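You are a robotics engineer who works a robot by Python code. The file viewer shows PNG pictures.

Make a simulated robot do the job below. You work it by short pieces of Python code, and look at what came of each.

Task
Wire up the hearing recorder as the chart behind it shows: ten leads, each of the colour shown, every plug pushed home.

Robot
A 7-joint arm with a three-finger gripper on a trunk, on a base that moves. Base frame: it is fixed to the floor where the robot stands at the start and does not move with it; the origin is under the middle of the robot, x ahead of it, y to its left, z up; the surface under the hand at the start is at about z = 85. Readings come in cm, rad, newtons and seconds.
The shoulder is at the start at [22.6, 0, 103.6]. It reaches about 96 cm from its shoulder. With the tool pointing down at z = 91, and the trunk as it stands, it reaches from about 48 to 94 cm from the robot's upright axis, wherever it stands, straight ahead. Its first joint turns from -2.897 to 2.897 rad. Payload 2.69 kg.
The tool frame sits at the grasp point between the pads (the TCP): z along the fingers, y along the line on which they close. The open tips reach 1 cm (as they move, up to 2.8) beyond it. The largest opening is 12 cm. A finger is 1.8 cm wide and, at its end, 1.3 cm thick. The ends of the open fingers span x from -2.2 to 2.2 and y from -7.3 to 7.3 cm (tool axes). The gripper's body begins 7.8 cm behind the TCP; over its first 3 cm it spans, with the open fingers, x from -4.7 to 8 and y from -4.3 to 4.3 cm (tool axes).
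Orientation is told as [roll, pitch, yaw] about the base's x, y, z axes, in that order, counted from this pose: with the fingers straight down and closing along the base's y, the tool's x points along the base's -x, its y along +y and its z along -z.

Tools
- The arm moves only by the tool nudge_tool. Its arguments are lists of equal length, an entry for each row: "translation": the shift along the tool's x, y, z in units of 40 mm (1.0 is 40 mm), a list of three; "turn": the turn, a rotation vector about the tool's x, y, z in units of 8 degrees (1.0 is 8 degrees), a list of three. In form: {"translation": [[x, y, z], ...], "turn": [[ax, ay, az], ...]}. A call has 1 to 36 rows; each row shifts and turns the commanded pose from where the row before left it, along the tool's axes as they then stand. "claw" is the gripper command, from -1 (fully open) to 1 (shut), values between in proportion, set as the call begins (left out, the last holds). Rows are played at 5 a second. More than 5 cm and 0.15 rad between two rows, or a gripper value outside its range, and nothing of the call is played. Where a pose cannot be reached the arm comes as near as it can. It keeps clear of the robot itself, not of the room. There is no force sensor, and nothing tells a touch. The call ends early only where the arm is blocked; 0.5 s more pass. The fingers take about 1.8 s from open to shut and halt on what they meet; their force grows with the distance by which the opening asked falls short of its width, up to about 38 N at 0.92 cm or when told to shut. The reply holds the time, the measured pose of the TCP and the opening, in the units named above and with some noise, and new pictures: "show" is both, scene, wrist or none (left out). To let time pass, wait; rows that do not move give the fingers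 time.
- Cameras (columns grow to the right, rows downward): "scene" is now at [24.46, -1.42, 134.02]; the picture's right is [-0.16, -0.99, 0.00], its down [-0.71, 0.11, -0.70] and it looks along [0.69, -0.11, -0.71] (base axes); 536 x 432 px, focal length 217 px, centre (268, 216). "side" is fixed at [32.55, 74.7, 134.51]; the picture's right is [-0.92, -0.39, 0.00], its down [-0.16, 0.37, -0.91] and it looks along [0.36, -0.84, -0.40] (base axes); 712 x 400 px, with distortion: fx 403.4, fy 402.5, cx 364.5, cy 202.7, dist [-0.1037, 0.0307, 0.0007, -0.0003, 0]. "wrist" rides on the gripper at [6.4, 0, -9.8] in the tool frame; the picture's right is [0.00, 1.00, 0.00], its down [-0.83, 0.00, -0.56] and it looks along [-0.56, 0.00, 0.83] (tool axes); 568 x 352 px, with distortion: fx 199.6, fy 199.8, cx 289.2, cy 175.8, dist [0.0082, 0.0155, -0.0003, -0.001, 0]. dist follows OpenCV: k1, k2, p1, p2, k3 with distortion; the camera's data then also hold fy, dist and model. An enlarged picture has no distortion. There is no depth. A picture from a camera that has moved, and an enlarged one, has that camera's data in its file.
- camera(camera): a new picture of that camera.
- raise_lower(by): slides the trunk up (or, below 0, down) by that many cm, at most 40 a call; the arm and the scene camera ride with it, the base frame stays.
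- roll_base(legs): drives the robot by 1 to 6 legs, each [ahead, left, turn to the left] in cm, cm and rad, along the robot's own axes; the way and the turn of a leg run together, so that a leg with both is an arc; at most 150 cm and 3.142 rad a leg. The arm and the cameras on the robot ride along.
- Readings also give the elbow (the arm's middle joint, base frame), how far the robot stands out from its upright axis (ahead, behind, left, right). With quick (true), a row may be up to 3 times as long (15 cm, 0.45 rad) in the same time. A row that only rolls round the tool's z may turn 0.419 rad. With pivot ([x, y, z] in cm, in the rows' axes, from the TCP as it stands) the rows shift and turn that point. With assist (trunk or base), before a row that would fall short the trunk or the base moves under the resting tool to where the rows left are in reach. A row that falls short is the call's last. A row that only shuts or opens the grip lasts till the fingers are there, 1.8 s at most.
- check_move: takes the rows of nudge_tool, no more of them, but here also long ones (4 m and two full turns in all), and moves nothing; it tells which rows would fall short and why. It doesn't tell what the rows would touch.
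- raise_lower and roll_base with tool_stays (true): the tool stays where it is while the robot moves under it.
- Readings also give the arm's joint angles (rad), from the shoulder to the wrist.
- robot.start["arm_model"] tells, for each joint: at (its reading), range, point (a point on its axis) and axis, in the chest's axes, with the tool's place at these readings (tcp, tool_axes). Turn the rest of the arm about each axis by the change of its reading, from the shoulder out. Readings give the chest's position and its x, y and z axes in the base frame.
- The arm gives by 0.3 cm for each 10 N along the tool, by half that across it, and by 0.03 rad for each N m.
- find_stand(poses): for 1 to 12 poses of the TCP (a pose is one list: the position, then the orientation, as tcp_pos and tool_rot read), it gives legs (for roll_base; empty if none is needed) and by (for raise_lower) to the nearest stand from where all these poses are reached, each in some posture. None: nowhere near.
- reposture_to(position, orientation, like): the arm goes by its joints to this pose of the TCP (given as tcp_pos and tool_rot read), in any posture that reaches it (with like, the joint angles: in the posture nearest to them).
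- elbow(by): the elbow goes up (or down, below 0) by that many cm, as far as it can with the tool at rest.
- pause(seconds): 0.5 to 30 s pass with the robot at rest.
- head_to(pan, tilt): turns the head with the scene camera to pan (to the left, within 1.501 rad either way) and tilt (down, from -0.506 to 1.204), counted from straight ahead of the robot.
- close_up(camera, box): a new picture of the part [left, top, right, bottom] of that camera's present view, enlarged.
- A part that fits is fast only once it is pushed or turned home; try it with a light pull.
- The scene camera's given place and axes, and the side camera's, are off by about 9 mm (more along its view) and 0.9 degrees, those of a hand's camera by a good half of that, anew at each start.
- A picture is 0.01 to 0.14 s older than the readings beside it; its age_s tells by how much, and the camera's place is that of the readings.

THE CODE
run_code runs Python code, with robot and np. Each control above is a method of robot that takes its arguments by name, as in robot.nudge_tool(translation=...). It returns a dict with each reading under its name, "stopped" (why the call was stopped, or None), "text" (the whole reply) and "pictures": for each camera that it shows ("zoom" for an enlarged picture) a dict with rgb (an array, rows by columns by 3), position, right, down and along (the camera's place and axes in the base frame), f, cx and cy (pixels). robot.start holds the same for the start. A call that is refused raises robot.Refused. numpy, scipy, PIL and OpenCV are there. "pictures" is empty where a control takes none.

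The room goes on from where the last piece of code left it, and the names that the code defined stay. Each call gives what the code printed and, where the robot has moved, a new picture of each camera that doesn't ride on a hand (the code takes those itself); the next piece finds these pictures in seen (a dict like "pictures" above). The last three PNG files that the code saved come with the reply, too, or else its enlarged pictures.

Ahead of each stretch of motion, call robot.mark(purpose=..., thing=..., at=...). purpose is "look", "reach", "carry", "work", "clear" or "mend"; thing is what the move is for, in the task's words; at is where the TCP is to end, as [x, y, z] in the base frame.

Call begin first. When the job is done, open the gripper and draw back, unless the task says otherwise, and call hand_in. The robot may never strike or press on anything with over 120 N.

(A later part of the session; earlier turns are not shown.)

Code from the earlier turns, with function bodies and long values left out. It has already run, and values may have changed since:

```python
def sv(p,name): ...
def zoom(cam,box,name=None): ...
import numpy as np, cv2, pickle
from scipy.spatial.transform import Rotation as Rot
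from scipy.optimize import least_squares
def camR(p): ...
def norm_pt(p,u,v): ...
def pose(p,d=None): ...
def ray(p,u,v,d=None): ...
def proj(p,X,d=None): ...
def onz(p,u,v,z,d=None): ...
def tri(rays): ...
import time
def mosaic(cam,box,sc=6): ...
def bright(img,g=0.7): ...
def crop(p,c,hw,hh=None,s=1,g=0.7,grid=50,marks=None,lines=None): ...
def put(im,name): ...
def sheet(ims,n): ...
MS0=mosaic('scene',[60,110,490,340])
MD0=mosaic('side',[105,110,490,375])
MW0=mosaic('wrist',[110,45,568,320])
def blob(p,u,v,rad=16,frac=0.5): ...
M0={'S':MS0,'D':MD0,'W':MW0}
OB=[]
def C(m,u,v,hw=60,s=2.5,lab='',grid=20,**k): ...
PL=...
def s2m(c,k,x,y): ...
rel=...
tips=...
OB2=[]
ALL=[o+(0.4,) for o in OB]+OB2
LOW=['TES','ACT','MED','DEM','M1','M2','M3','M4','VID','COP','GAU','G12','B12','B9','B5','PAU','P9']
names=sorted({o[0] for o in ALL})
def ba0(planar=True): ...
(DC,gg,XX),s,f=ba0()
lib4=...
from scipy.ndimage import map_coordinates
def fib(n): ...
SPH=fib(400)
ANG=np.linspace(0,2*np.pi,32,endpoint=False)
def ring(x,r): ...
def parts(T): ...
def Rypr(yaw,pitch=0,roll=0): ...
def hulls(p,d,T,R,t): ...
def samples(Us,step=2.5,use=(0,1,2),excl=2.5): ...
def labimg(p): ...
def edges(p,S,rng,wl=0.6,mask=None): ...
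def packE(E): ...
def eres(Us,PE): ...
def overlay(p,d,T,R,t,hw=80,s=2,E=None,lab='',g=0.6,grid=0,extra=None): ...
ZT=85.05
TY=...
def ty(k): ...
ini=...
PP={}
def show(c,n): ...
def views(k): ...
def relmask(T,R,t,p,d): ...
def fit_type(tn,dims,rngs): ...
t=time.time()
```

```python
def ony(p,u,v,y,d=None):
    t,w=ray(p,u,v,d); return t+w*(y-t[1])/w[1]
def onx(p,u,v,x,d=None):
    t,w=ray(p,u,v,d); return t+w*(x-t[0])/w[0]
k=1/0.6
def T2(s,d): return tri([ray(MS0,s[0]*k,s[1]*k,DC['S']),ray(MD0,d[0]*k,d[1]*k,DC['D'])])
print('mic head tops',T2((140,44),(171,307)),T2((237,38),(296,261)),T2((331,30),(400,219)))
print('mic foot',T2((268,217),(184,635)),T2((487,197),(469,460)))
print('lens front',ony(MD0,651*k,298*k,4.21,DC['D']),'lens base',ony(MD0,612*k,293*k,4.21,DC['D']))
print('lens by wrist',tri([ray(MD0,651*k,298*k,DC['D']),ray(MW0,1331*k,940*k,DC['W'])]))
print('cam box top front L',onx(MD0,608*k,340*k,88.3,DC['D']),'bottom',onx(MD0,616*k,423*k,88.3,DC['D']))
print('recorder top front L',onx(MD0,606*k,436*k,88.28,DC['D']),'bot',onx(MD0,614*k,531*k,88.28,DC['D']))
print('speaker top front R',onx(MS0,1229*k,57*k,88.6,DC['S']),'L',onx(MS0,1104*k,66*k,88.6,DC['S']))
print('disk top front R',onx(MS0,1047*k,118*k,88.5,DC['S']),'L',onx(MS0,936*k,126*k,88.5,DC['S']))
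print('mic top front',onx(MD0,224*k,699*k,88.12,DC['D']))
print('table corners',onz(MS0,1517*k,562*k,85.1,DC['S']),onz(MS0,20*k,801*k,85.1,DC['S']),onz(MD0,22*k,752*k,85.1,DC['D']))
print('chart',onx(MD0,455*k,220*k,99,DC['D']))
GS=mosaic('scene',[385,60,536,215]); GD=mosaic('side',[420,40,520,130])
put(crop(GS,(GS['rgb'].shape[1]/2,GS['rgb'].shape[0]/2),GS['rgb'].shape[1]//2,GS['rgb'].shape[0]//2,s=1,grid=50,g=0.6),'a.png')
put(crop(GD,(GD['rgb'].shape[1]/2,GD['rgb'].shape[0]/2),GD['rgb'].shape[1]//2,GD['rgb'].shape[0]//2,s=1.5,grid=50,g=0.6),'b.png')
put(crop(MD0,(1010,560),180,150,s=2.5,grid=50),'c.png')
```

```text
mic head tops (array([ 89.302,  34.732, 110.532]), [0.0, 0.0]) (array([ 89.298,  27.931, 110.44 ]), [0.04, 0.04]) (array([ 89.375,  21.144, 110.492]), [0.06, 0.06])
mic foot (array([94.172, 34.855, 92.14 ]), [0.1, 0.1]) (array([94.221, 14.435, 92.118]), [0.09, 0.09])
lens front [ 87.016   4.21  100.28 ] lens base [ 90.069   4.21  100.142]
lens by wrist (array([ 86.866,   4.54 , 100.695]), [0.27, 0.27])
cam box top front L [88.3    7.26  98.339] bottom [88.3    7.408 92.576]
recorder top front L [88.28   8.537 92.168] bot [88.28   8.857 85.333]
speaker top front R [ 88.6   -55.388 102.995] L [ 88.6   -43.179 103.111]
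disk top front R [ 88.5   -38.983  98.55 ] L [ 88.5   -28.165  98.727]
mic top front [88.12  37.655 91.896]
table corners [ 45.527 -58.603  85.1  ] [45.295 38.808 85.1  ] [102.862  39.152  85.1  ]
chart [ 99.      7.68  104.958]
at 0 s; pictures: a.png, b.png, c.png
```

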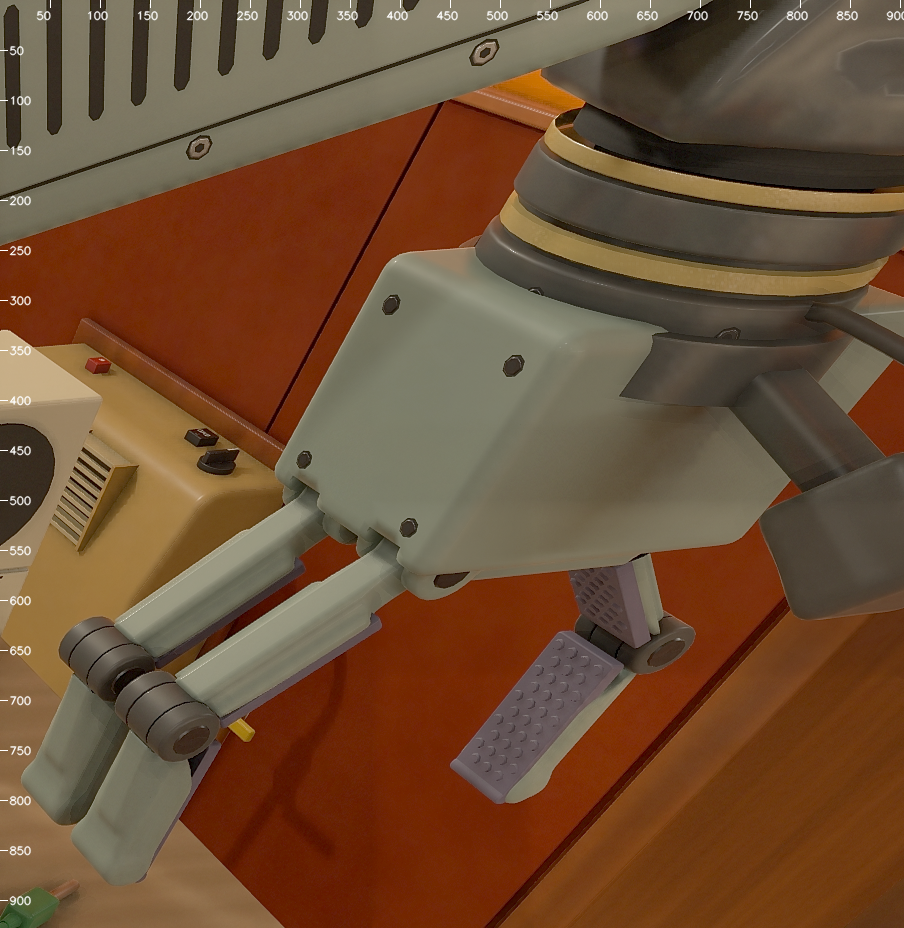

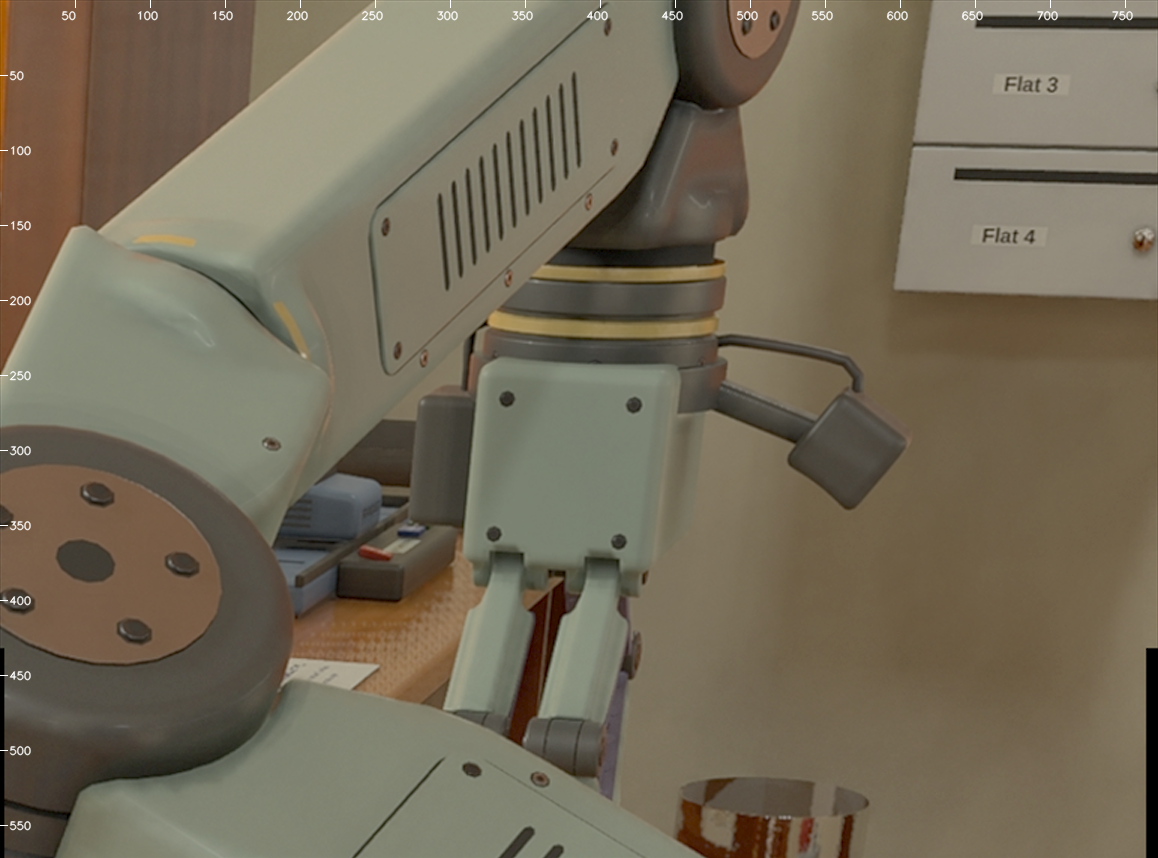

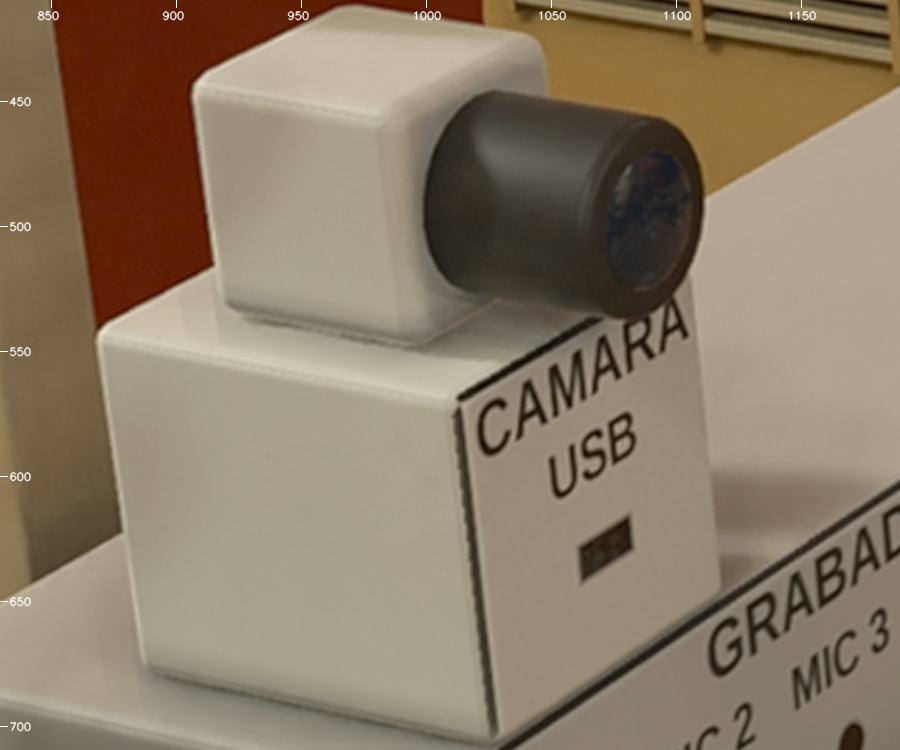

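```python
lib5=r'''
def ortho(p,d,xr=(44,92),yr=(-60,40),s=16,z=85.35,g=0.7,grid=True):
    xs=xr[1]-(np.arange(int((xr[1]-xr[0])*s))+.5)/s; ys=yr[1]-(np.arange(int((yr[1]-yr[0])*s))+.5)/s
    X=np.stack(np.broadcast_arrays(xs[:,None],ys[None,:],z),-1).astype(float); U=proj(p,X,d).astype(np.float32)
    R,t=pose(p,d); U[((X-t)@R)[...,2]<=0]=-10
    im=np.ascontiguousarray(bright(cv2.remap(p['rgb'],U[...,0],U[...,1],cv2.INTER_CUBIC),g))
    if grid:
        for x in range(int(np.ceil(xr[0]/5))*5,int(xr[1])+1,5):
            a=int((xr[1]-x)*s); cv2.line(im,(0,a),(8,a),(255,255,255)); cv2.putText(im,str(x),(10,a+4),0,0.4,(255,255,255))
            for y in range(int(np.ceil(yr[0]/5))*5,int(yr[1])+1,5):
                b=int((yr[1]-y)*s); im[max(0,a-1):a+1,max(0,b-1):b+1]=255
        for y in range(int(np.ceil(yr[0]/5))*5,int(yr[1])+1,5):
            b=int((yr[1]-y)*s); cv2.line(im,(b,0),(b,8),(255,255,255)); cv2.putText(im,str(y),(b-10,20),0,0.4,(255,255,255))
    return im
'''
open('lib5.py','w').write(lib5); exec(lib5)
a=ortho(MD0,DC['D']); b=ortho(MS0,DC['S'])
a[:,int(57*16):]=b[:,int(57*16):]
put(a,'a.png')
tcp0=np.array([49.15,-33.85,109.55])
for s_,d_ in (((391,304),(507,398)),((514,365),(634,405)),((303,459),(493,534)),((408,527),(618,541)),((191,740),(603,745))):
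    X,e=tri([ray(GS,*s_,DC['S']),ray(GD,d_[0]/1.5,d_[1]/1.5,DC['D'])]); print(X-tcp0,e)
for nm,uv in dict(boxlo=(411,524),boxhi=(420,395),cam=(848,509),cam2=(908,441),ringL=(489,318),ringR=(720,322)).items():
    print(nm,ony(GD,uv[0]/1.5,uv[1]/1.5,tcp0[1],DC['D'])-tcp0,ony(GD,uv[0]/1.5,uv[1]/1.5,tcp0[1]+2.5,DC['D'])-tcp0)
for nm,(s_,w_) in dict(thumb_tip_a=((505,802),(258,398)),thumb_tip_b=((451,764),(294,487)),thumb_up_a=((621,669),(50,597)),thumb_up_b=((562,631),(137,695))).items():
    X,e=tri([ray(GS,*s_,DC['S']),ray(MW0,w_[0]/.6,w_[1]/.6,DC['W'])]); print(nm,X-tcp0,e)
for nm,w_ in dict(r_tip_r=(1010,323),r_tip_f=(981,420),f_tip_r=(968,461),f_tip_f=(945,542),r_up_r=(1249,500),r_up_f=(1158,620),f_up_r=(1149,668),f_up_f=(1081,755)).items():
    print(nm,ony(MW0,w_[0]/.6,w_[1]/.6,tcp0[1]+6.0,DC['W'])-tcp0)
for nm,w_ in dict(t_tip_r=(262,400),t_tip_f=(294,487),t_up_r=(75,600),t_up_f=(137,695)).items():
    print(nm,ony(MW0,w_[0]/.6,w_[1]/.6,tcp0[1]-6.0,DC['W'])-tcp0)
```

```text
[ 2.052  3.799 13.033] [0.02, 0.02]
[-1.344  3.732 13.009] [0.03, 0.03]
[2.077 3.79  9.396] [0.02, 0.02]
[-1.328  3.745  9.397] [0.01, 0.01]
[-2.037  6.984  4.424] [0.05, 0.05]
boxlo [ 5.122 -0.     8.952] [4.62  2.5   9.318]
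boxhi [ 5.189 -0.    12.547] [ 4.686  2.5   12.831]
cam [-6.896 -0.    10.074] [-7.121  2.5   10.415]
cam2 [-8.219 -0.    11.96 ] [-8.413  2.5   12.257]
ringL [ 3.439 -0.    14.717] [ 2.976  2.5   14.95 ]
ringR [-2.875 -0.    14.855] [-3.192  2.5   15.085]
thumb_tip_a [-0.675 -6.524 -0.586] [0.03, 0.03]
thumb_tip_b [ 1.213 -6.443 -0.651] [0.01, 0.01]
thumb_up_a [-0.356 -7.172  3.751] [0.04, 0.04]
thumb_up_b [ 1.113 -6.53   4.049] [0.0, 0.0]
r_tip_r [-1.683  6.    -1.273]
r_tip_f [ 0.165  6.    -1.252]
f_tip_r [ 1.061  6.    -1.267]
f_tip_f [ 2.973  6.    -1.203]
r_up_r [-2.026  6.     4.136]
r_up_f [-0.084  6.     3.906]
f_up_r [0.508 6.    4.122]
f_up_f [2.571 6.    3.897]
t_tip_r [-1.029 -6.     0.189]
t_tip_f [ 0.687 -6.     0.099]
t_up_r [-1.079 -6.     4.595]
t_up_f [ 0.49  -6.     4.543]
at 0 s; pictures: a.png
```

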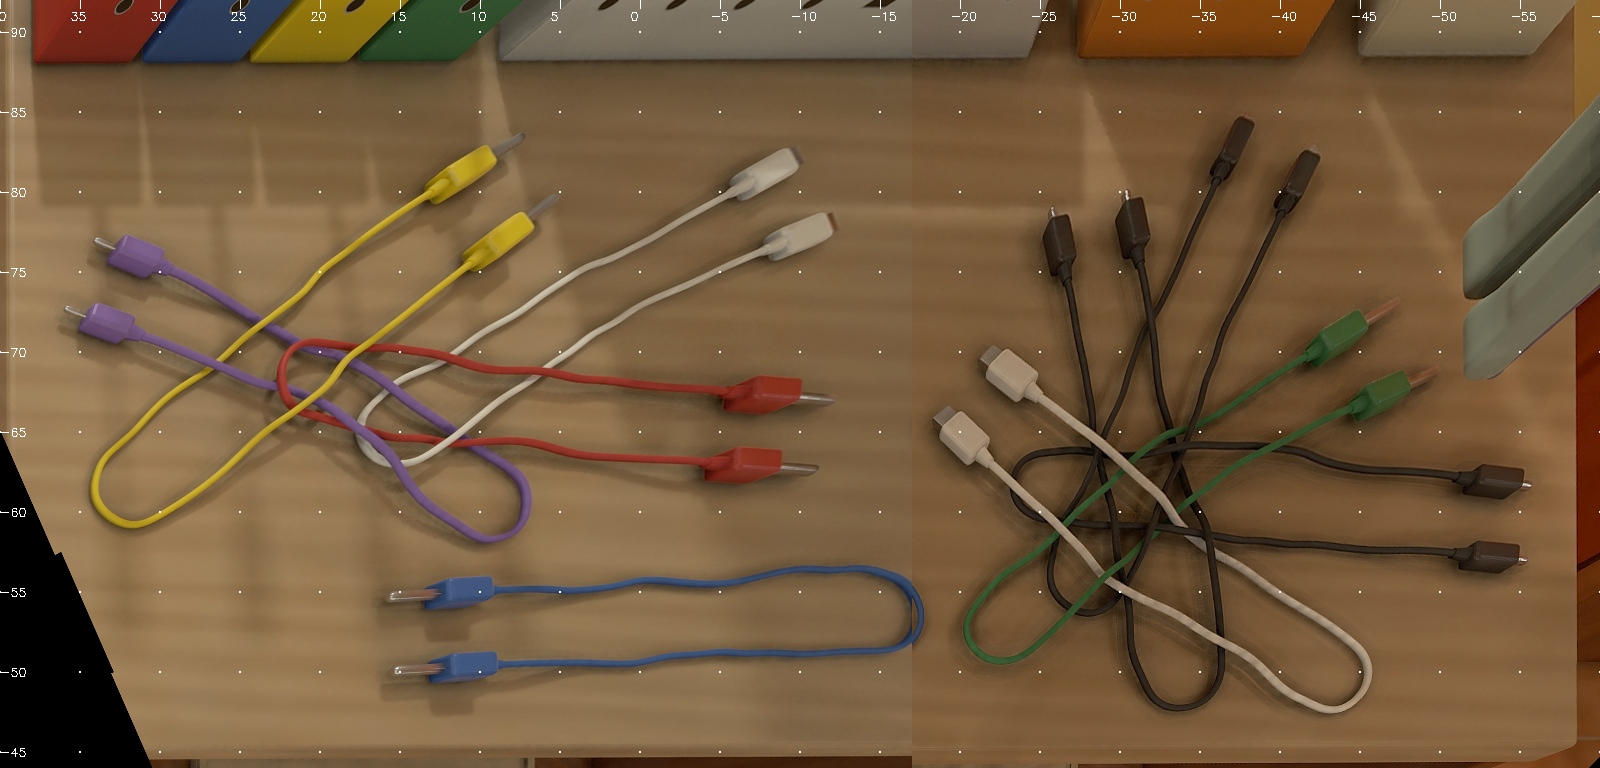

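```python
put(sheet([crop(MW0,(400,760),130,s=3,grid=20,g=0.55),crop(MW0,(1720,640),130,s=3,grid=20,g=0.55),crop(MW0,(1640,860),130,s=3,grid=20,g=0.55),crop(MW0,(170,1060),130,s=3,grid=20,g=0.55)],2),'a.png')
lib6=r'''
R0=np.diag([-1.,1,-1])
def Rtool(yaw,th=0,roll=0): return Rot.from_euler('ZYX',[yaw,-th,roll]).as_matrix()@R0
def rpy2R(r): return Rot.from_euler('xyz',r).as_matrix()@R0
def R2rpy(R): return Rot.from_matrix(R@R0).as_euler('xyz')
def to_rows(p0,Rs0,poses):
    tr=[];tu=[];p,R=p0,Rs0
    for q,Q in poses:
        tr.append((R.T@(q-p)/4).tolist()); tu.append((Rot.from_matrix(R.T@Q).as_rotvec()/np.radians(8)).tolist()); p,R=q,Q
    return tr,tu
'''
open('lib6.py','w').write(lib6); exec(lib6)
th=np.radians(12)
def P6(x,y,z,yaw,th): return [x,y,z]+R2rpy(Rtool(yaw,th)).tolist()
for nm,ps in dict(left=[P6(85.5,34.8,90.4,0,th),P6(85.5,-18,90.4,0,th),P6(50,11,88,1.63,th),P6(62,-5,88,-1.65,th),P6(71,33,88,1.2,th)],
                  right=[P6(85.5,-52.7,90.4,0,th),P6(85.5,-2,90.4,0,th),P6(57,-52,88,-1.67,th),P6(63,-21,88,0.7,th)],
                  al=[P6(85.5,-52.7,90.4,0,th),P6(85.5,34.8,90.4,0,th),P6(50,11,88,1.63,th),P6(62,-5,88,-1.65,th),P6(57,-52,88,-1.67,th),P6(85.5,-52.7,90.4,0,0)]).items():
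    r=robot.find_stand(poses=ps); print(nm,r['text'])
p0=np.array([49.15,-33.85,109.55]); Rs=Rtool(0)
for tgt in ([85.5,-52.7,90.4,0],[85.5,-48,90.4,0],[85.5,34.8,90.4,0],[85.5,0,90.4,0],[50,11,88,1.63],[57,-52,88,-1.67],[62,-5,88,-1.65]):
    tr,tu=to_rows(p0,Rs,[(np.array([tgt[0]-5,tgt[1],100.]),Rtool(tgt[3],th)),(np.array(tgt[:3],float),Rtool(tgt[3],th))])
    r=robot.check_move(translation=tr,turn=tu); print(tgt,r['text'])
print(r.keys())
```

```text
left legs: [[7.5, 0.0, 0.0]]
by: -10.0
right legs: [[7.5, -22.5, 0.0]]
by: 0.0
al legs: None
by: None
[85.5, -52.7, 90.4, 0] would fall short: row 1, 2 (row 1: the arm is stretched; short by 6.5 cm and 0.052 rad; no clear posture reaches the last pose from here; it does with the base 20.0 cm ahead and 0.0 to the left; with assist the robot looks for a place from which the rows are in reach)
[85.5, -48, 90.4, 0] would fall short: row 1, 2 (row 1: the arm is stretched; short by 2.3 cm and 0.017 rad; no clear posture reaches the last pose from here; it does with the base 7.1 cm ahead and -7.1 to the left; it does with the tool turned by [-0.367, -0.367, -0.07] rad about the base axes; with assist the robot looks for a place from which the rows are in reach)
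[85.5, 34.8, 90.4, 0] would fall short: row 1, 2 (row 1: joint 7 at its end (1 is at the shoulder); short by 5.3 cm and 0.017 rad; another posture of the arm reaches the last pose; with assist the robot looks for a place from which the rows are in reach)
[85.5, 0, 90.4, 0] every row is in reach
[50, 11, 88, 1.63] every row is in reach
[57, -52, 88, -1.67] would fall short: row 1, 2 (row 1: joint 7 at its end (1 is at the shoulder); short by 0.4 cm and 0.035 rad; another posture of the arm reaches the last pose; with assist the robot looks for a place from which the rows are in reach)
[62, -5, 88, -1.65] would fall short: row 1, 2 (row 1: joint 6, 7 at its end (1 is at the shoulder); short by 5.1 cm and 0.262 rad; another posture of the arm reaches the last pose; with assist the robot looks for a place from which the rows are in reach)
dict_keys(['stopped', 'text', 'would fall short', 'pictures'])
at 0 s; pictures: scene, side, a.png
```

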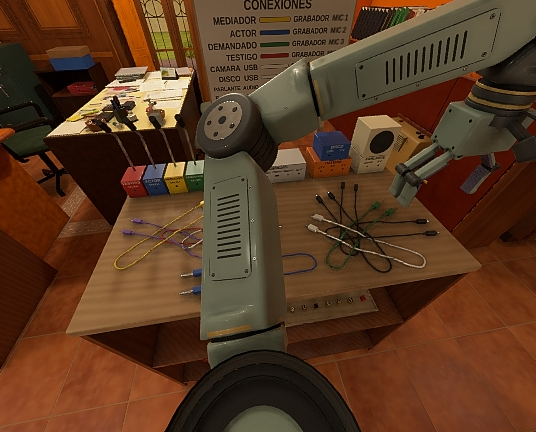

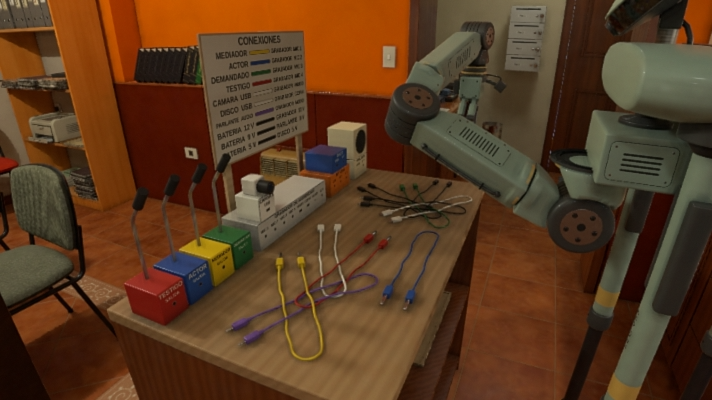

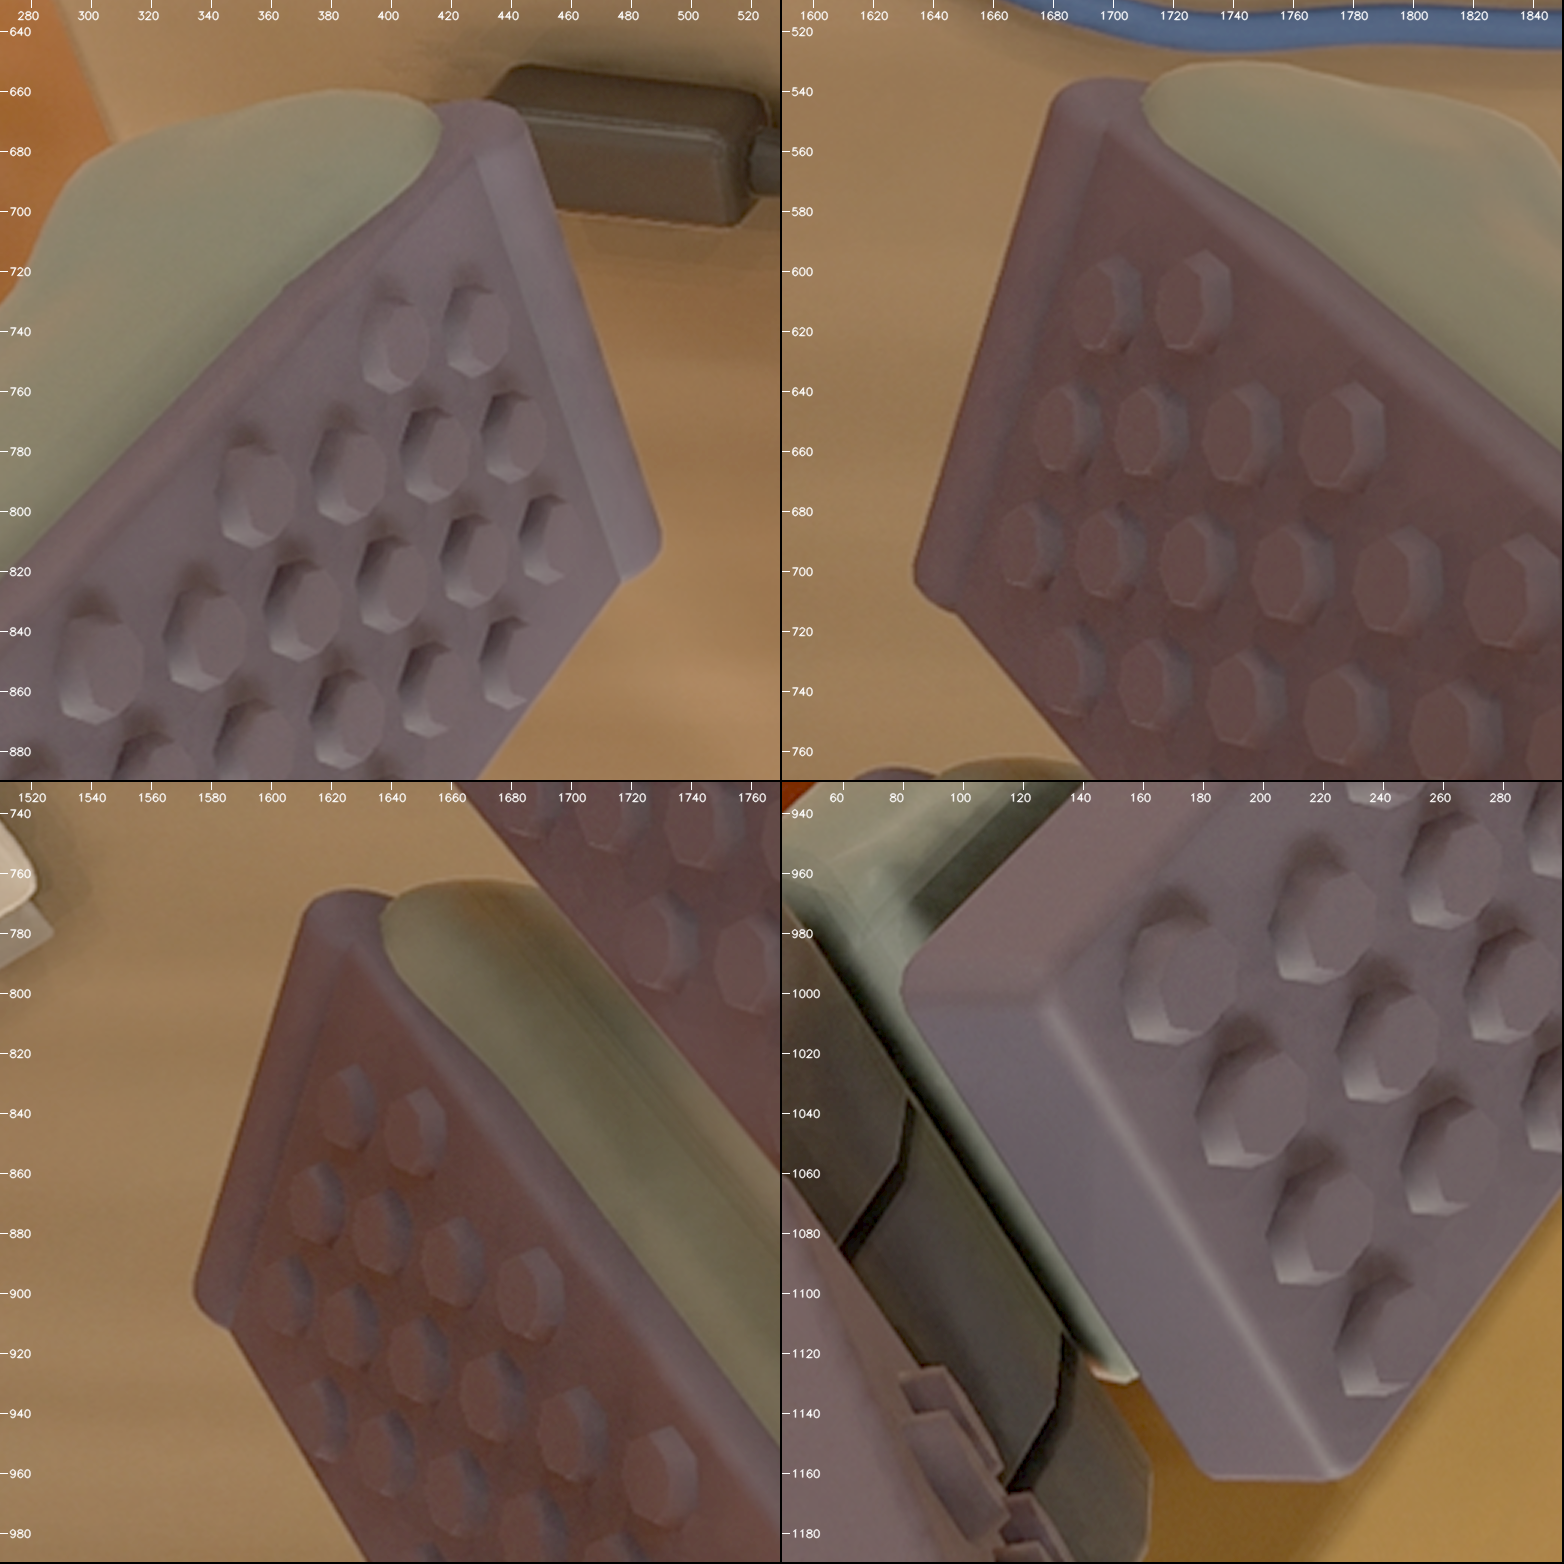

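```python
lib7=r'''
AM=robot.start['arm_model']; Q0=np.array(AM['at']); QR=np.array(AM['range']); JP=np.array(AM['point']); JA=np.array(AM['axis']); JA/=np.linalg.norm(JA,axis=1)[:,None]
def rodr(a,t):
    K=np.array([[0,-a[2],a[1]],[a[2],0,-a[0]],[-a[1],a[0],0]]); return np.eye(3)+np.sin(t)*K+(1-np.cos(t))*K@K
def fk(q):
    R=np.eye(3);t=np.zeros(3);P=[];A=[]
    for i in range(7):
        P.append(R@JP[i]+t);A.append(R@JA[i]); Ri=rodr(JA[i],q[i]-Q0[i]); t=t+R@(JP[i]-Ri@JP[i]); R=R@Ri
    return R@np.array(AM['tcp'])+t,R@np.array(AM['tool_axes']).T,np.array(P),np.array(A)
def ik(p,R,q,it=60,center=0.0):
    q=np.array(q,float); mid=QR.mean(1); half=(QR[:,1]-QR[:,0])/2
    for k in range(it):
        pp,RR,P,A=fk(q); e=np.r_[(p-pp)/30,Rot.from_matrix(R@RR.T).as_rotvec()]
        J=np.vstack([np.cross(A,pp-P).T/30,A.T]); Ji=J.T@np.linalg.inv(J@J.T+1e-4*np.eye(6)); dq=Ji@e
        if center and k<it-8:
            u=(q-mid)/half; dq+=(np.eye(7)-Ji@J)@(-center*u**7)
        n=np.abs(dq).max(); q=np.clip(q+dq*min(1,0.4/max(n,1e-9)),QR[:,0],QR[:,1])
        if not center and np.linalg.norm(e)<1e-5: break
    pp,RR,P,A=fk(q); return q,np.linalg.norm(np.r_[(p-pp)/30,Rot.from_matrix(R@RR.T).as_rotvec()]),P
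def margin(q): return np.minimum(q-QR[:,0],QR[:,1]-q)
'''
open('lib7.py','w').write(lib7); exec(lib7)
CH=np.array([12.62,0.03,103.58])
rng=np.random.default_rng(0)
def fam(p,R,ch=CH,n=40):
    out={}
    for i in range(n):
        q,e,P=ik(np.array(p)-ch,R,rng.uniform(QR[:,0],QR[:,1]),center=0.3)
        if e<1e-3:
            key=tuple(np.sign(q[[2,4,5]]).astype(int))+(int(abs(q[0])>1.8),)
            m=margin(q).min()
            if key not in out or m>out[key][0]: out[key]=(m,q,P[3]+ch)
    return out
th=np.radians(12)
for nm,p,yaw in (('TES',[85.5,34.8,90.4],0),('M2',[85.5,2,90.4],0),('B9',[85.5,-34,90.4],0),('R2',[62,-5,88],-1.65),('U2',[50,11,88],1.63),('K6',[57,-52,88],-1.67),('W4',[63,-21,88],.7)):
    print(nm)
    for k,(m,q,el) in sorted(fam(p,Rtool(yaw,th)).items()): print('  ',k,round(m,2),q.round(2),el.round(0))
```

```text
TES
   (np.int64(-1), np.int64(-1), np.int64(1), 0) 0.43 [-0.1   1.73 -1.57  0.87 -1.62  1.56 -2.18] [ 58.   7. 109.]
   (np.int64(-1), np.int64(1), np.int64(-1), 0) 0.44 [-0.1   1.72 -1.54  0.87  1.49 -1.57  0.97] [ 58.   7. 109.]
   (np.int64(1), np.int64(-1), np.int64(-1), 0) 0.48 [-0.98  1.69  1.48  0.87 -1.62 -1.51  0.1 ] [ 46.  28. 108.]
   (np.int64(1), np.int64(1), np.int64(1), 0) 0.02 [-0.95  1.88  1.92  0.86  1.08  1.32 -2.99] [ 45.  26. 114.]
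M2
   (np.int64(-1), np.int64(-1), np.int64(1), 0) 0.43 [ 0.69  1.73 -1.5   1.44 -1.56  1.51 -2.39] [ 52. -20. 110.]
   (np.int64(-1), np.int64(1), np.int64(-1), 0) 0.46 [ 0.69  1.69 -1.46  1.44  1.53 -1.55  0.75] [ 52. -20. 108.]
   (np.int64(1), np.int64(-1), np.int64(-1), 0) 0.47 [-0.76  1.7   1.46  1.44 -1.55 -1.54 -0.69] [ 51.  22. 109.]
   (np.int64(1), np.int64(1), np.int64(1), 0) 0.44 [-0.76  1.72  1.49  1.44  1.56  1.51  2.46] [ 51.  22. 109.]
B9
   (np.int64(-1), np.int64(1), np.int64(-1), 0) 0.48 [ 0.98  1.69 -1.48  0.9   1.62 -1.51 -0.08] [ 45. -28. 108.]
   (np.int64(1), np.int64(-1), np.int64(-1), 0) 0.44 [ 0.08  1.72  1.55  0.9  -1.5  -1.57 -0.97] [ 58.  -6. 109.]
   (np.int64(1), np.int64(1), np.int64(1), 0) 0.43 [0.08 1.73 1.57 0.9  1.62 1.55 2.17] [ 58.  -6. 109.]
R2
   (np.int64(-1), np.int64(-1), np.int64(1), 0) 0.31 [ 1.11  1.86 -1.51  2.15 -1.39  1.65 -0.46] [ 41. -29. 114.]
   (np.int64(-1), np.int64(1), np.int64(-1), 0) 0.28 [ 1.11  1.89 -1.53  2.15  1.77 -1.62  2.68] [ 41. -29. 115.]
   (np.int64(1), np.int64(-1), np.int64(-1), 0) 0.42 [-1.08  1.64  1.4   2.15 -1.84 -1.5   0.56] [ 43.  30. 107.]
   (np.int64(1), np.int64(1), np.int64(1), 0) 0.4 [-1.09  1.76  1.46  2.15  1.23  1.38 -2.54] [ 42.  30. 111.]
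U2
   (np.int64(-1), np.int64(-1), np.int64(1), 0) 0.06 [ 1.1   1.93 -1.41  2.5  -1.17  1.17  2.89] [ 41. -28. 117.]
   (np.int64(-1), np.int64(1), np.int64(-1), 0) 0.06 [ 0.97  1.4  -1.24  2.5   1.76 -1.69 -0.09] [ 46. -28.  99.]
   (np.int64(1), np.int64(-1), np.int64(-1), 0) 0.06 [-1.53  1.88  1.4   2.5  -1.79 -1.6  -2.61] [ 28.  34. 115.]
   (np.int64(1), np.int64(1), np.int64(-1), 1) 0.0 [-2.28 -1.15  2.03  2.5   1.68 -1.96 -0.05] [ 47. -23.  90.]
   (np.int64(1), np.int64(1), np.int64(1), 0) 0.06 [-1.52  1.85  1.39  2.5   1.36  1.63  0.52] [ 28.  34. 114.]
K6
   (np.int64(-1), np.int64(-1), np.int64(1), 0) 0.41 [ 1.65  1.75 -1.59  1.42 -1.6   1.56 -1.7 ] [ 23. -36. 110.]
   (np.int64(1), np.int64(-1), np.int64(-1), 0) 0.52 [ 0.22  1.64  1.46  1.42 -1.63 -1.48  0.02] [ 57. -11. 107.]
W4
   (np.int64(-1), np.int64(-1), np.int64(1), 0) 0.18 [ 1.61  1.85 -1.54  2.01 -1.24  1.28  2.82] [ 25. -35. 113.]
   (np.int64(-1), np.int64(1), np.int64(-1), 0) 0.51 [ 1.59  1.65 -1.42  2.01  1.76 -1.47 -0.27] [ 25. -36. 107.]
   (np.int64(1), np.int64(-1), np.int64(-1), 0) 0.33 [-0.44  1.83  1.54  2.01 -1.66 -1.63 -2.26] [ 56.  12. 113.]
   (np.int64(1), np.int64(1), np.int64(1), 0) 0.33 [-0.44  1.84  1.54  2.01  1.48  1.62  0.88] [ 55.  12. 113.]
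at 0 s; pictures: none, as the robot has not moved
```

```python
QA=np.array([-0.3,1.7,1.46,1.6,-1.6,-1.54,-0.7])
poses={'TES':([85.5,34.8,90.4],0,12),'P9':([85,-52.7,90.4],0,13),'U2':([50.2,10,87.9],1.63,12),'U1':([54.8,10.2,87.9],1.63,17),'R2':([62.6,-4.5,88],-1.65,12),'K6':([57,-51.5,88],-1.67,12),'W4':([63,-21,88],.7,8),
 'gb':([51,-22.5,87.9],-2.4,0),'gb2':([51,-22.5,87.9],0.7,0),'gb3':([52,-25,87.9],-0.9,0),'pb':([59,8,87.9],-0.5,0),'park':([51,0,89],0,0),'CAM':([85,4,96.6],0,10),'hi':([52,-15,124],-0.9,0),'hi2':([52,28,124],-0.9,0)}
for b in ((0,0),(2,-9),(4,-9),(6,-9)):
    ch=CH+[b[0],b[1],0]; s=''
    for k,(p,yaw,t) in poses.items():
        q,e,P=ik(np.array(p)-ch,Rtool(yaw,np.radians(t)),QA,center=0.3,it=80)
        s+=' %s:%s'%(k,('%.2f/j%d/e%.2f'%(margin(q).min(),margin(q).argmin()+1,q[3])) if e<2e-3 else 'X')
    print(b,s)
# pad bumps (top-face centres) picked in the start view
def cp(cell,x,y):
    c=[(400,760),(1720,640),(1640,860),(170,1060)][cell]; return np.array([c[0]-130+(x-(cell%2)*782-1)/3,c[1]-130+(y-(cell//2)*782-1)/3])
lips={'t':[cp(0,522,112),cp(0,662,540)],'r':[cp(1,1053,95),cp(1,914,572)],'f':[cp(2,304,912),cp(2,194,1292)]}
Rn=camR(MW0); Rt0=rpy2R([0.002,0,0.002]); print('cam axes in tool\n',Rt0.T@Rn, Rt0.T@(MW0['position']-np.array([49.09,-33.85,109.53])))
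a=np.radians(33.7); RC=np.array([[0,1,0],[-np.cos(a),0,-np.sin(a)],[-np.sin(a),0,np.cos(a)]]).T
pv=dict(MW0); pv.update(position=np.array([6.4,0,-9.8]),right=RC[:,0],down=RC[:,1],along=RC[:,2])
for k,y in (('t',-5.99),('r',5.99),('f',5.99)): print(k,[ony(pv,*uv,y) for uv in lips[k]])
```

```text
(0, 0)  TES:0.48/j6/e0.87 P9:X U2:0.06/j4/e2.50 U1:0.19/j4/e2.38 R2:0.44/j4/e2.13 K6:0.52/j2/e1.44 W4:0.35/j2/e1.99 gb:0.31/j4/e2.26 gb2:0.31/j4/e2.26 gb3:0.38/j4/e2.19 pb:0.34/j4/e2.23 park:0.08/j4/e2.49 CAM:0.36/j2/e1.35 hi:X hi2:X
(2, -9)  TES:0.42/j4/e0.45 P9:0.42/j6/e0.58 U2:0.09/j4/e2.47 U1:0.20/j4/e2.37 R2:0.41/j4/e2.16 K6:0.51/j2/e1.79 W4:0.35/j2/e2.19 gb:0.10/j4/e2.46 gb2:0.10/j4/e2.46 gb3:0.17/j4/e2.40 pb:0.37/j4/e2.19 park:0.06/j4/e2.50 CAM:0.37/j2/e1.38 hi:X hi2:X
(4, -9)  TES:0.46/j6/e0.68 P9:0.42/j6/e0.76 U2:0.04/j4/e2.52 U1:0.14/j4/e2.42 R2:0.34/j4/e2.22 K6:0.51/j2/e1.84 W4:0.32/j4/e2.25 gb:0.05/j4/e2.51 gb2:0.05/j4/e2.51 gb3:0.12/j4/e2.45 pb:0.32/j4/e2.25 park:0.01/j4/e2.56 CAM:0.37/j2/e1.47 hi:X hi2:X
(6, -9)  TES:0.47/j6/e0.84 P9:0.42/j6/e0.90 U2:X U1:0.09/j4/e2.48 R2:0.28/j4/e2.28 K6:0.50/j2/e1.88 W4:0.26/j4/e2.30 gb:0.00/j4/e2.56 gb2:0.00/j4/e2.56 gb3:0.07/j4/e2.50 pb:0.26/j4/e2.31 park:X CAM:0.37/j2/e1.55 hi:X hi2:X
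cam axes in tool
 [[ 0.002 -0.832 -0.556]
 [ 1.     0.003  0.   ]
 [ 0.001 -0.556  0.832]] [ 6.22  -0.068 -9.88 ]
t [array([ 0.878, -5.99 ,  0.438]), array([-0.813, -5.99 ,  0.444])]
r [array([1.871, 5.99 , 1.157]), array([0.115, 5.99 , 1.12 ])]
f [array([-0.806,  5.99 ,  1.131]), array([-2.558,  5.99 ,  1.092])]
at 0 s; pictures: none, as the robot has not moved
```

```python
lib8=r'''
from scipy.spatial.transform import Slerp
def mkpath(p0,Ra,wps,vmax=3.6,wmax=0.125,rad=4.0,acc=1.2,dec=0.55,vend=0.25):
    # wps: list of (pos,R); corners are rounded; gives one pose a row
    P=[np.array(p0,float)]+[np.array(w[0],float) for w in wps]; Rs=[Ra]+[w[1] for w in wps]; n=len(P)-1
    Ls=[np.linalg.norm(P[i+1]-P[i]) for i in range(n)]
    u=np.linspace(0,n,400*n+1); pts=np.array([np.interp(u,np.arange(n+1),[p[c] for p in P]) for c in range(3)]).T
    for i in range(1,n):
        r=rad[i-1] if np.ndim(rad) else rad
        if r<=0 or min(Ls[i-1],Ls[i])<1e-6: continue
        a=min(r/Ls[i-1],0.5 if i>1 else 0.8); b=min(r/Ls[i],0.5 if i<n-1 else 0.8)
        A=P[i]+(P[i-1]-P[i])*a; B=P[i]+(P[i+1]-P[i])*b; m=(u>=i-a)&(u<=i+b); t=((u[m]-(i-a))/(a+b))[:,None]
        pts[m]=(1-t)**2*A+2*t*(1-t)*P[i]+t*t*B
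    sl=Slerp(np.arange(n+1),Rot.from_matrix(np.array(Rs))); rr=sl(u)
    dw=(rr[:-1].inv()*rr[1:]).magnitude(); ds=np.maximum(np.linalg.norm(np.diff(pts,axis=0),axis=1),dw*vmax/wmax)+1e-9
    s=np.r_[0,np.cumsum(ds)]; sm=(s[1:]+s[:-1])/2
    v=np.minimum(vmax,np.minimum(np.sqrt(2*acc*sm+0.3**2),np.sqrt(2*dec*(s[-1]-sm)+vend**2)))
    t=np.r_[0,np.cumsum(ds/v)]; N=max(1,int(np.ceil(t[-1]))); tk=np.arange(1,N+1)*t[-1]/N; uk=np.clip(np.interp(tk,t,u),0,n)
    return [(np.array([np.interp(x,u,pts[:,c]) for c in range(3)]),sl(x).as_matrix()) for x in uk]
LOG=[]
ST={'r':robot.start}
def note(r):
    ST['r']=r; p=np.array(r['tcp_pos']); R=rpy2R(r['tool_rot']); LOG.append((CMD[0].copy(),CMD[1].copy(),p,R,np.array(r['joint angles']),r['width']))
    print('t',r['time_s'],'tcp',p,'err',p-CMD[0],'rot err',Rot.from_matrix(R@CMD[1].T).as_rotvec(),'w',r['width'],'q',np.round(r['joint angles'],2),'STOPPED '+str(r['stopped']) if r['stopped'] else '')
def play(poses,w=None,check=True,hold=0):
    poses=list(poses)+[poses[-1]]*hold
    while poses:
        part,poses=poses[:36],poses[36:]
        tr,tu=to_rows(CMD[0],CMD[1],part)
        if check:
            c=robot.check_move(translation=tr,turn=tu)
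            if 'every row' not in c['text']: raise RuntimeError(c['text'])
        kw={} if w is None else {'claw':float(np.clip(1-w/6,-1,1))}
        r=robot.nudge_tool(translation=tr,turn=tu,**kw); CMD[0],CMD[1]=part[-1][0].copy(),part[-1][1].copy(); note(r)
        if r['stopped']: print(r['text']); return r
    return r
def go(wps,w=None,check=True,hold=0,**k): return play(mkpath(CMD[0],CMD[1],wps,**k),w=w,check=check,hold=hold)
def grip(w): return play([(CMD[0],CMD[1])],w=w,check=False)
def ext(w): return 2.8-(5.9-np.sqrt(5.9**2-(w/2-1.76)**2))
def grasp_pose(o,yaw,th,zt,e=0.3,clear=0.1,wopen=2.8,wshut=1.4):
    # o: middle of the plug's front face
    f=np.array([np.cos(yaw),np.sin(yaw),0]); d=ext(wshut)*np.sin(th)+2.2*np.cos(th)+e
    p=np.array([o[0],o[1],0])-f*d; p[2]=zt+clear+2.2*np.sin(th)+ext(wopen)*np.cos(th)
    return p,Rtool(yaw,th)
'''
open('lib8.py','w').write(lib8); exec(lib8)
CMD=[np.array([49.15,-33.85,109.55]),Rtool(0)]
print(ext(12),ext(1.2),ext(3))
for tgt,yaw,t in (([60,-20,108],-0.9,12),([66,0,106],-0.9,12),([72,12,102],-0.9,12),([55,-30,110],-0.9,30),([70,8,108],-0.9,25)):
    q,e,P=ik(np.array(tgt)-CH,Rtool(yaw,np.radians(t)),QA,center=0.3,it=80)
    pts=np.array([fk(Q0+(q-Q0)*s)[0]+CH for s in np.linspace(0,1,21)]); a,b=pts[0],pts[-1]; d=(b-a)/np.linalg.norm(b-a)
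    tt=np.clip((pts-a)@d,0,np.linalg.norm(b-a)); dev=np.linalg.norm(pts-a-tt[:,None]*d,axis=1)
    print(tgt,q.round(2),round(e,4),'dev',dev.max().round(1),'xmax',pts[:,0].max().round(1),'z',pts[:,2].min().round(1),pts[:,2].max().round(1)); print(pts[::4].round(0).tolist())
```

```text
1.0027307978954694 2.6848422623266055 2.79426840243978
[60, -20, 108] [-0.62  1.92  1.04  1.93 -1.99 -1.73 -0.57] 0.0 dev 33.3 xmax 69.3 z 108.0 140.1
[[49.0, -34.0, 110.0], [36.0, -42.0, 119.0], [41.0, -46.0, 136.0], [59.0, -46.0, 138.0], [69.0, -37.0, 122.0], [60.0, -20.0, 108.0]]
[66, 0, 106] [-1.1   1.87  1.09  1.89 -2.02 -1.7  -0.04] 0.0 dev 35.2 xmax 81.9 z 106.0 139.1
[[49.0, -34.0, 110.0], [41.0, -40.0, 118.0], [51.0, -42.0, 135.0], [73.0, -32.0, 137.0], [82.0, -15.0, 120.0], [66.0, 0.0, 106.0]]
[72, 12, 102] [-1.2   1.82  1.24  1.67 -1.94 -1.66  0.33] 0.0 dev 38.6 xmax 91.3 z 102.0 137.1
[[49.0, -34.0, 110.0], [44.0, -40.0, 118.0], [59.0, -41.0, 134.0], [84.0, -25.0, 134.0], [90.0, -2.0, 116.0], [72.0, 12.0, 102.0]]
[55, -30, 110] [-0.43  1.86  0.93  2.09 -1.75 -1.61 -0.88] 0.0 dev 34.3 xmax 58.3 z 109.6 140.2
[[49.0, -34.0, 110.0], [34.0, -42.0, 118.0], [33.0, -46.0, 135.0], [47.0, -48.0, 140.0], [58.0, -44.0, 126.0], [55.0, -30.0, 110.0]]
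[70, 8, 108] [-1.25  1.76  1.04  1.77 -2.   -1.61  0.22] 0.0 dev 37.4 xmax 86.8 z 108.0 140.8
[[49.0, -34.0, 110.0], [43.0, -40.0, 119.0], [56.0, -39.0, 137.0], [79.0, -24.0, 139.0], [86.0, -5.0, 122.0], [70.0, 8.0, 108.0]]
at 0 s; pictures: none, as the robot has not moved
```

```python
th=np.radians(12)
pg,Rg=grasp_pose(PP['Y2'][:3],PP['Y2'][3],th,85.15); print(pg)
tgt=np.array([70.,8,104]); q,e,P=ik(tgt-CH,Rg,QA,center=0.3,it=80); print(q,e,P[3]+CH)
robot.mark(purpose='reach',thing='yellow lead, first plug',at=pg.tolist())
try:
    r=robot.reposture_to(position=tgt.tolist(),orientation=R2rpy(Rg).tolist(),like=q.tolist())
    CMD[0],CMD[1]=tgt.copy(),Rg.copy(); note(r); print(r['text'])
except robot.Refused as ex: print('refused',ex)
```

```text
[75.392 10.849 88.435]
[-1.183  1.845  1.18   1.752 -1.973 -1.684  0.207] 4.636448347308737e-16 [ 38.599  30.549 114.608]
t 5.3 tcp [ 69.98   8.01 103.97] err [-0.02  0.01 -0.03] rot err [-0.003 -0.002 -0.001] w 11.97 q [-1.16  1.79  1.14  1.75 -1.93 -1.73  0.19] 
time_s: 5.3
tcp_pos: [69.98, 8.01, 103.97]
tool_rot: [0.0, -0.213, -0.899]
width: 11.97
joint angles: [-1.164, 1.792, 1.141, 1.754, -1.929, -1.73, 0.19]
elbow: [39.15, 30.94, 113.0]
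trunk travel left (down, up): [-61.3, 0.0]
robot x, y, heading: [-0.23, 0.07, -0.001]
stands out: [77.2, 30.6, 37.4, 30.6]
chest position: [12.62, 0.15, 103.77]
chest axes: [[1.0, 0.0, -0.0001], [0.0, 1.0, -0.0001], [0.0001, 0.0001, 1.0]]
head pan, tilt: [-0.159, 0.796]
at 5 s; pictures: scene, side
```

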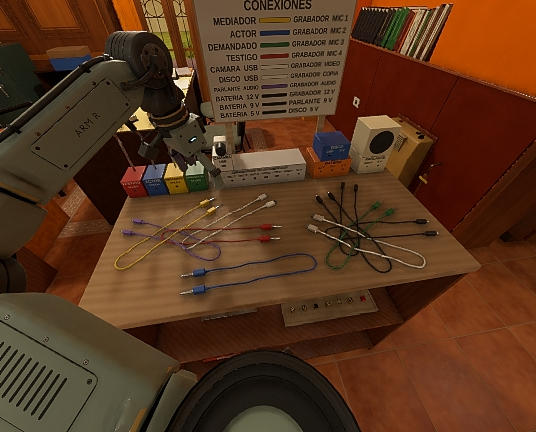

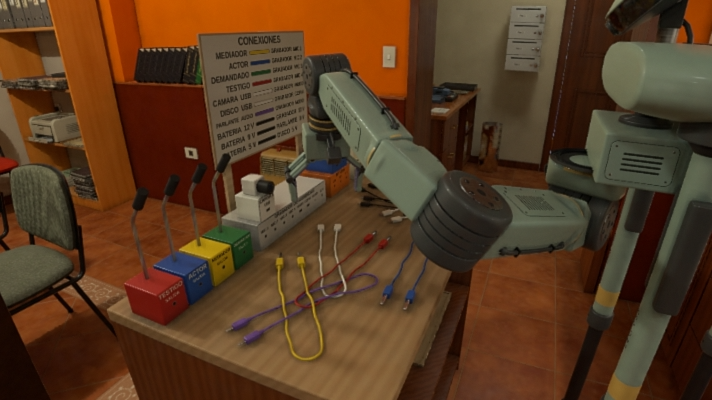

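```python
r=robot.camera(camera='wrist'); w1=r['pictures']['wrist']; print({k:v for k,v in w1.items() if k!='rgb'})
print('cam in tool (cmd)',CMD[1].T@(w1['position']-CMD[0]),Rot.from_matrix(RC.T@CMD[1].T@camR(w1)).as_rotvec())
put(bright(cv2.resize(w1['rgb'],None,fx=2,fy=2,interpolation=cv2.INTER_CUBIC)),'a.png')
MS1=mosaic('scene',[115,130,400,302]); print(MS1['position'],MS1['right'],MS1['along'])
h,w=MS1['rgb'].shape[:2]; put(crop(MS1,(w/2,h/2),w//2,h//2,s=0.9,grid=100),'b.png')
```

```text
{'position': array([ 64.79,  14.55, 112.27]), 'right': array([ 0.779,  0.627, -0.   ]), 'down': array([ 0.435, -0.541,  0.719]), 'along': array([ 0.451, -0.561, -0.695]), 'f': 199.6, 'cx': 289.2, 'cy': 175.8, 'fy': 199.8, 'dist': array([ 0.008,  0.015, -0.   , -0.001,  0.   ]), 'model': 'radial', 'age_s': 0.132}
cam in tool (cmd) [ 6.467  0.008 -9.829] [-0.005  0.003 -0.003]
[ 24.47  -1.41 134.1 ] [-0.158 -0.987  0.   ] [ 0.69  -0.111 -0.715]
at 5 s; pictures: a.png, b.png
```

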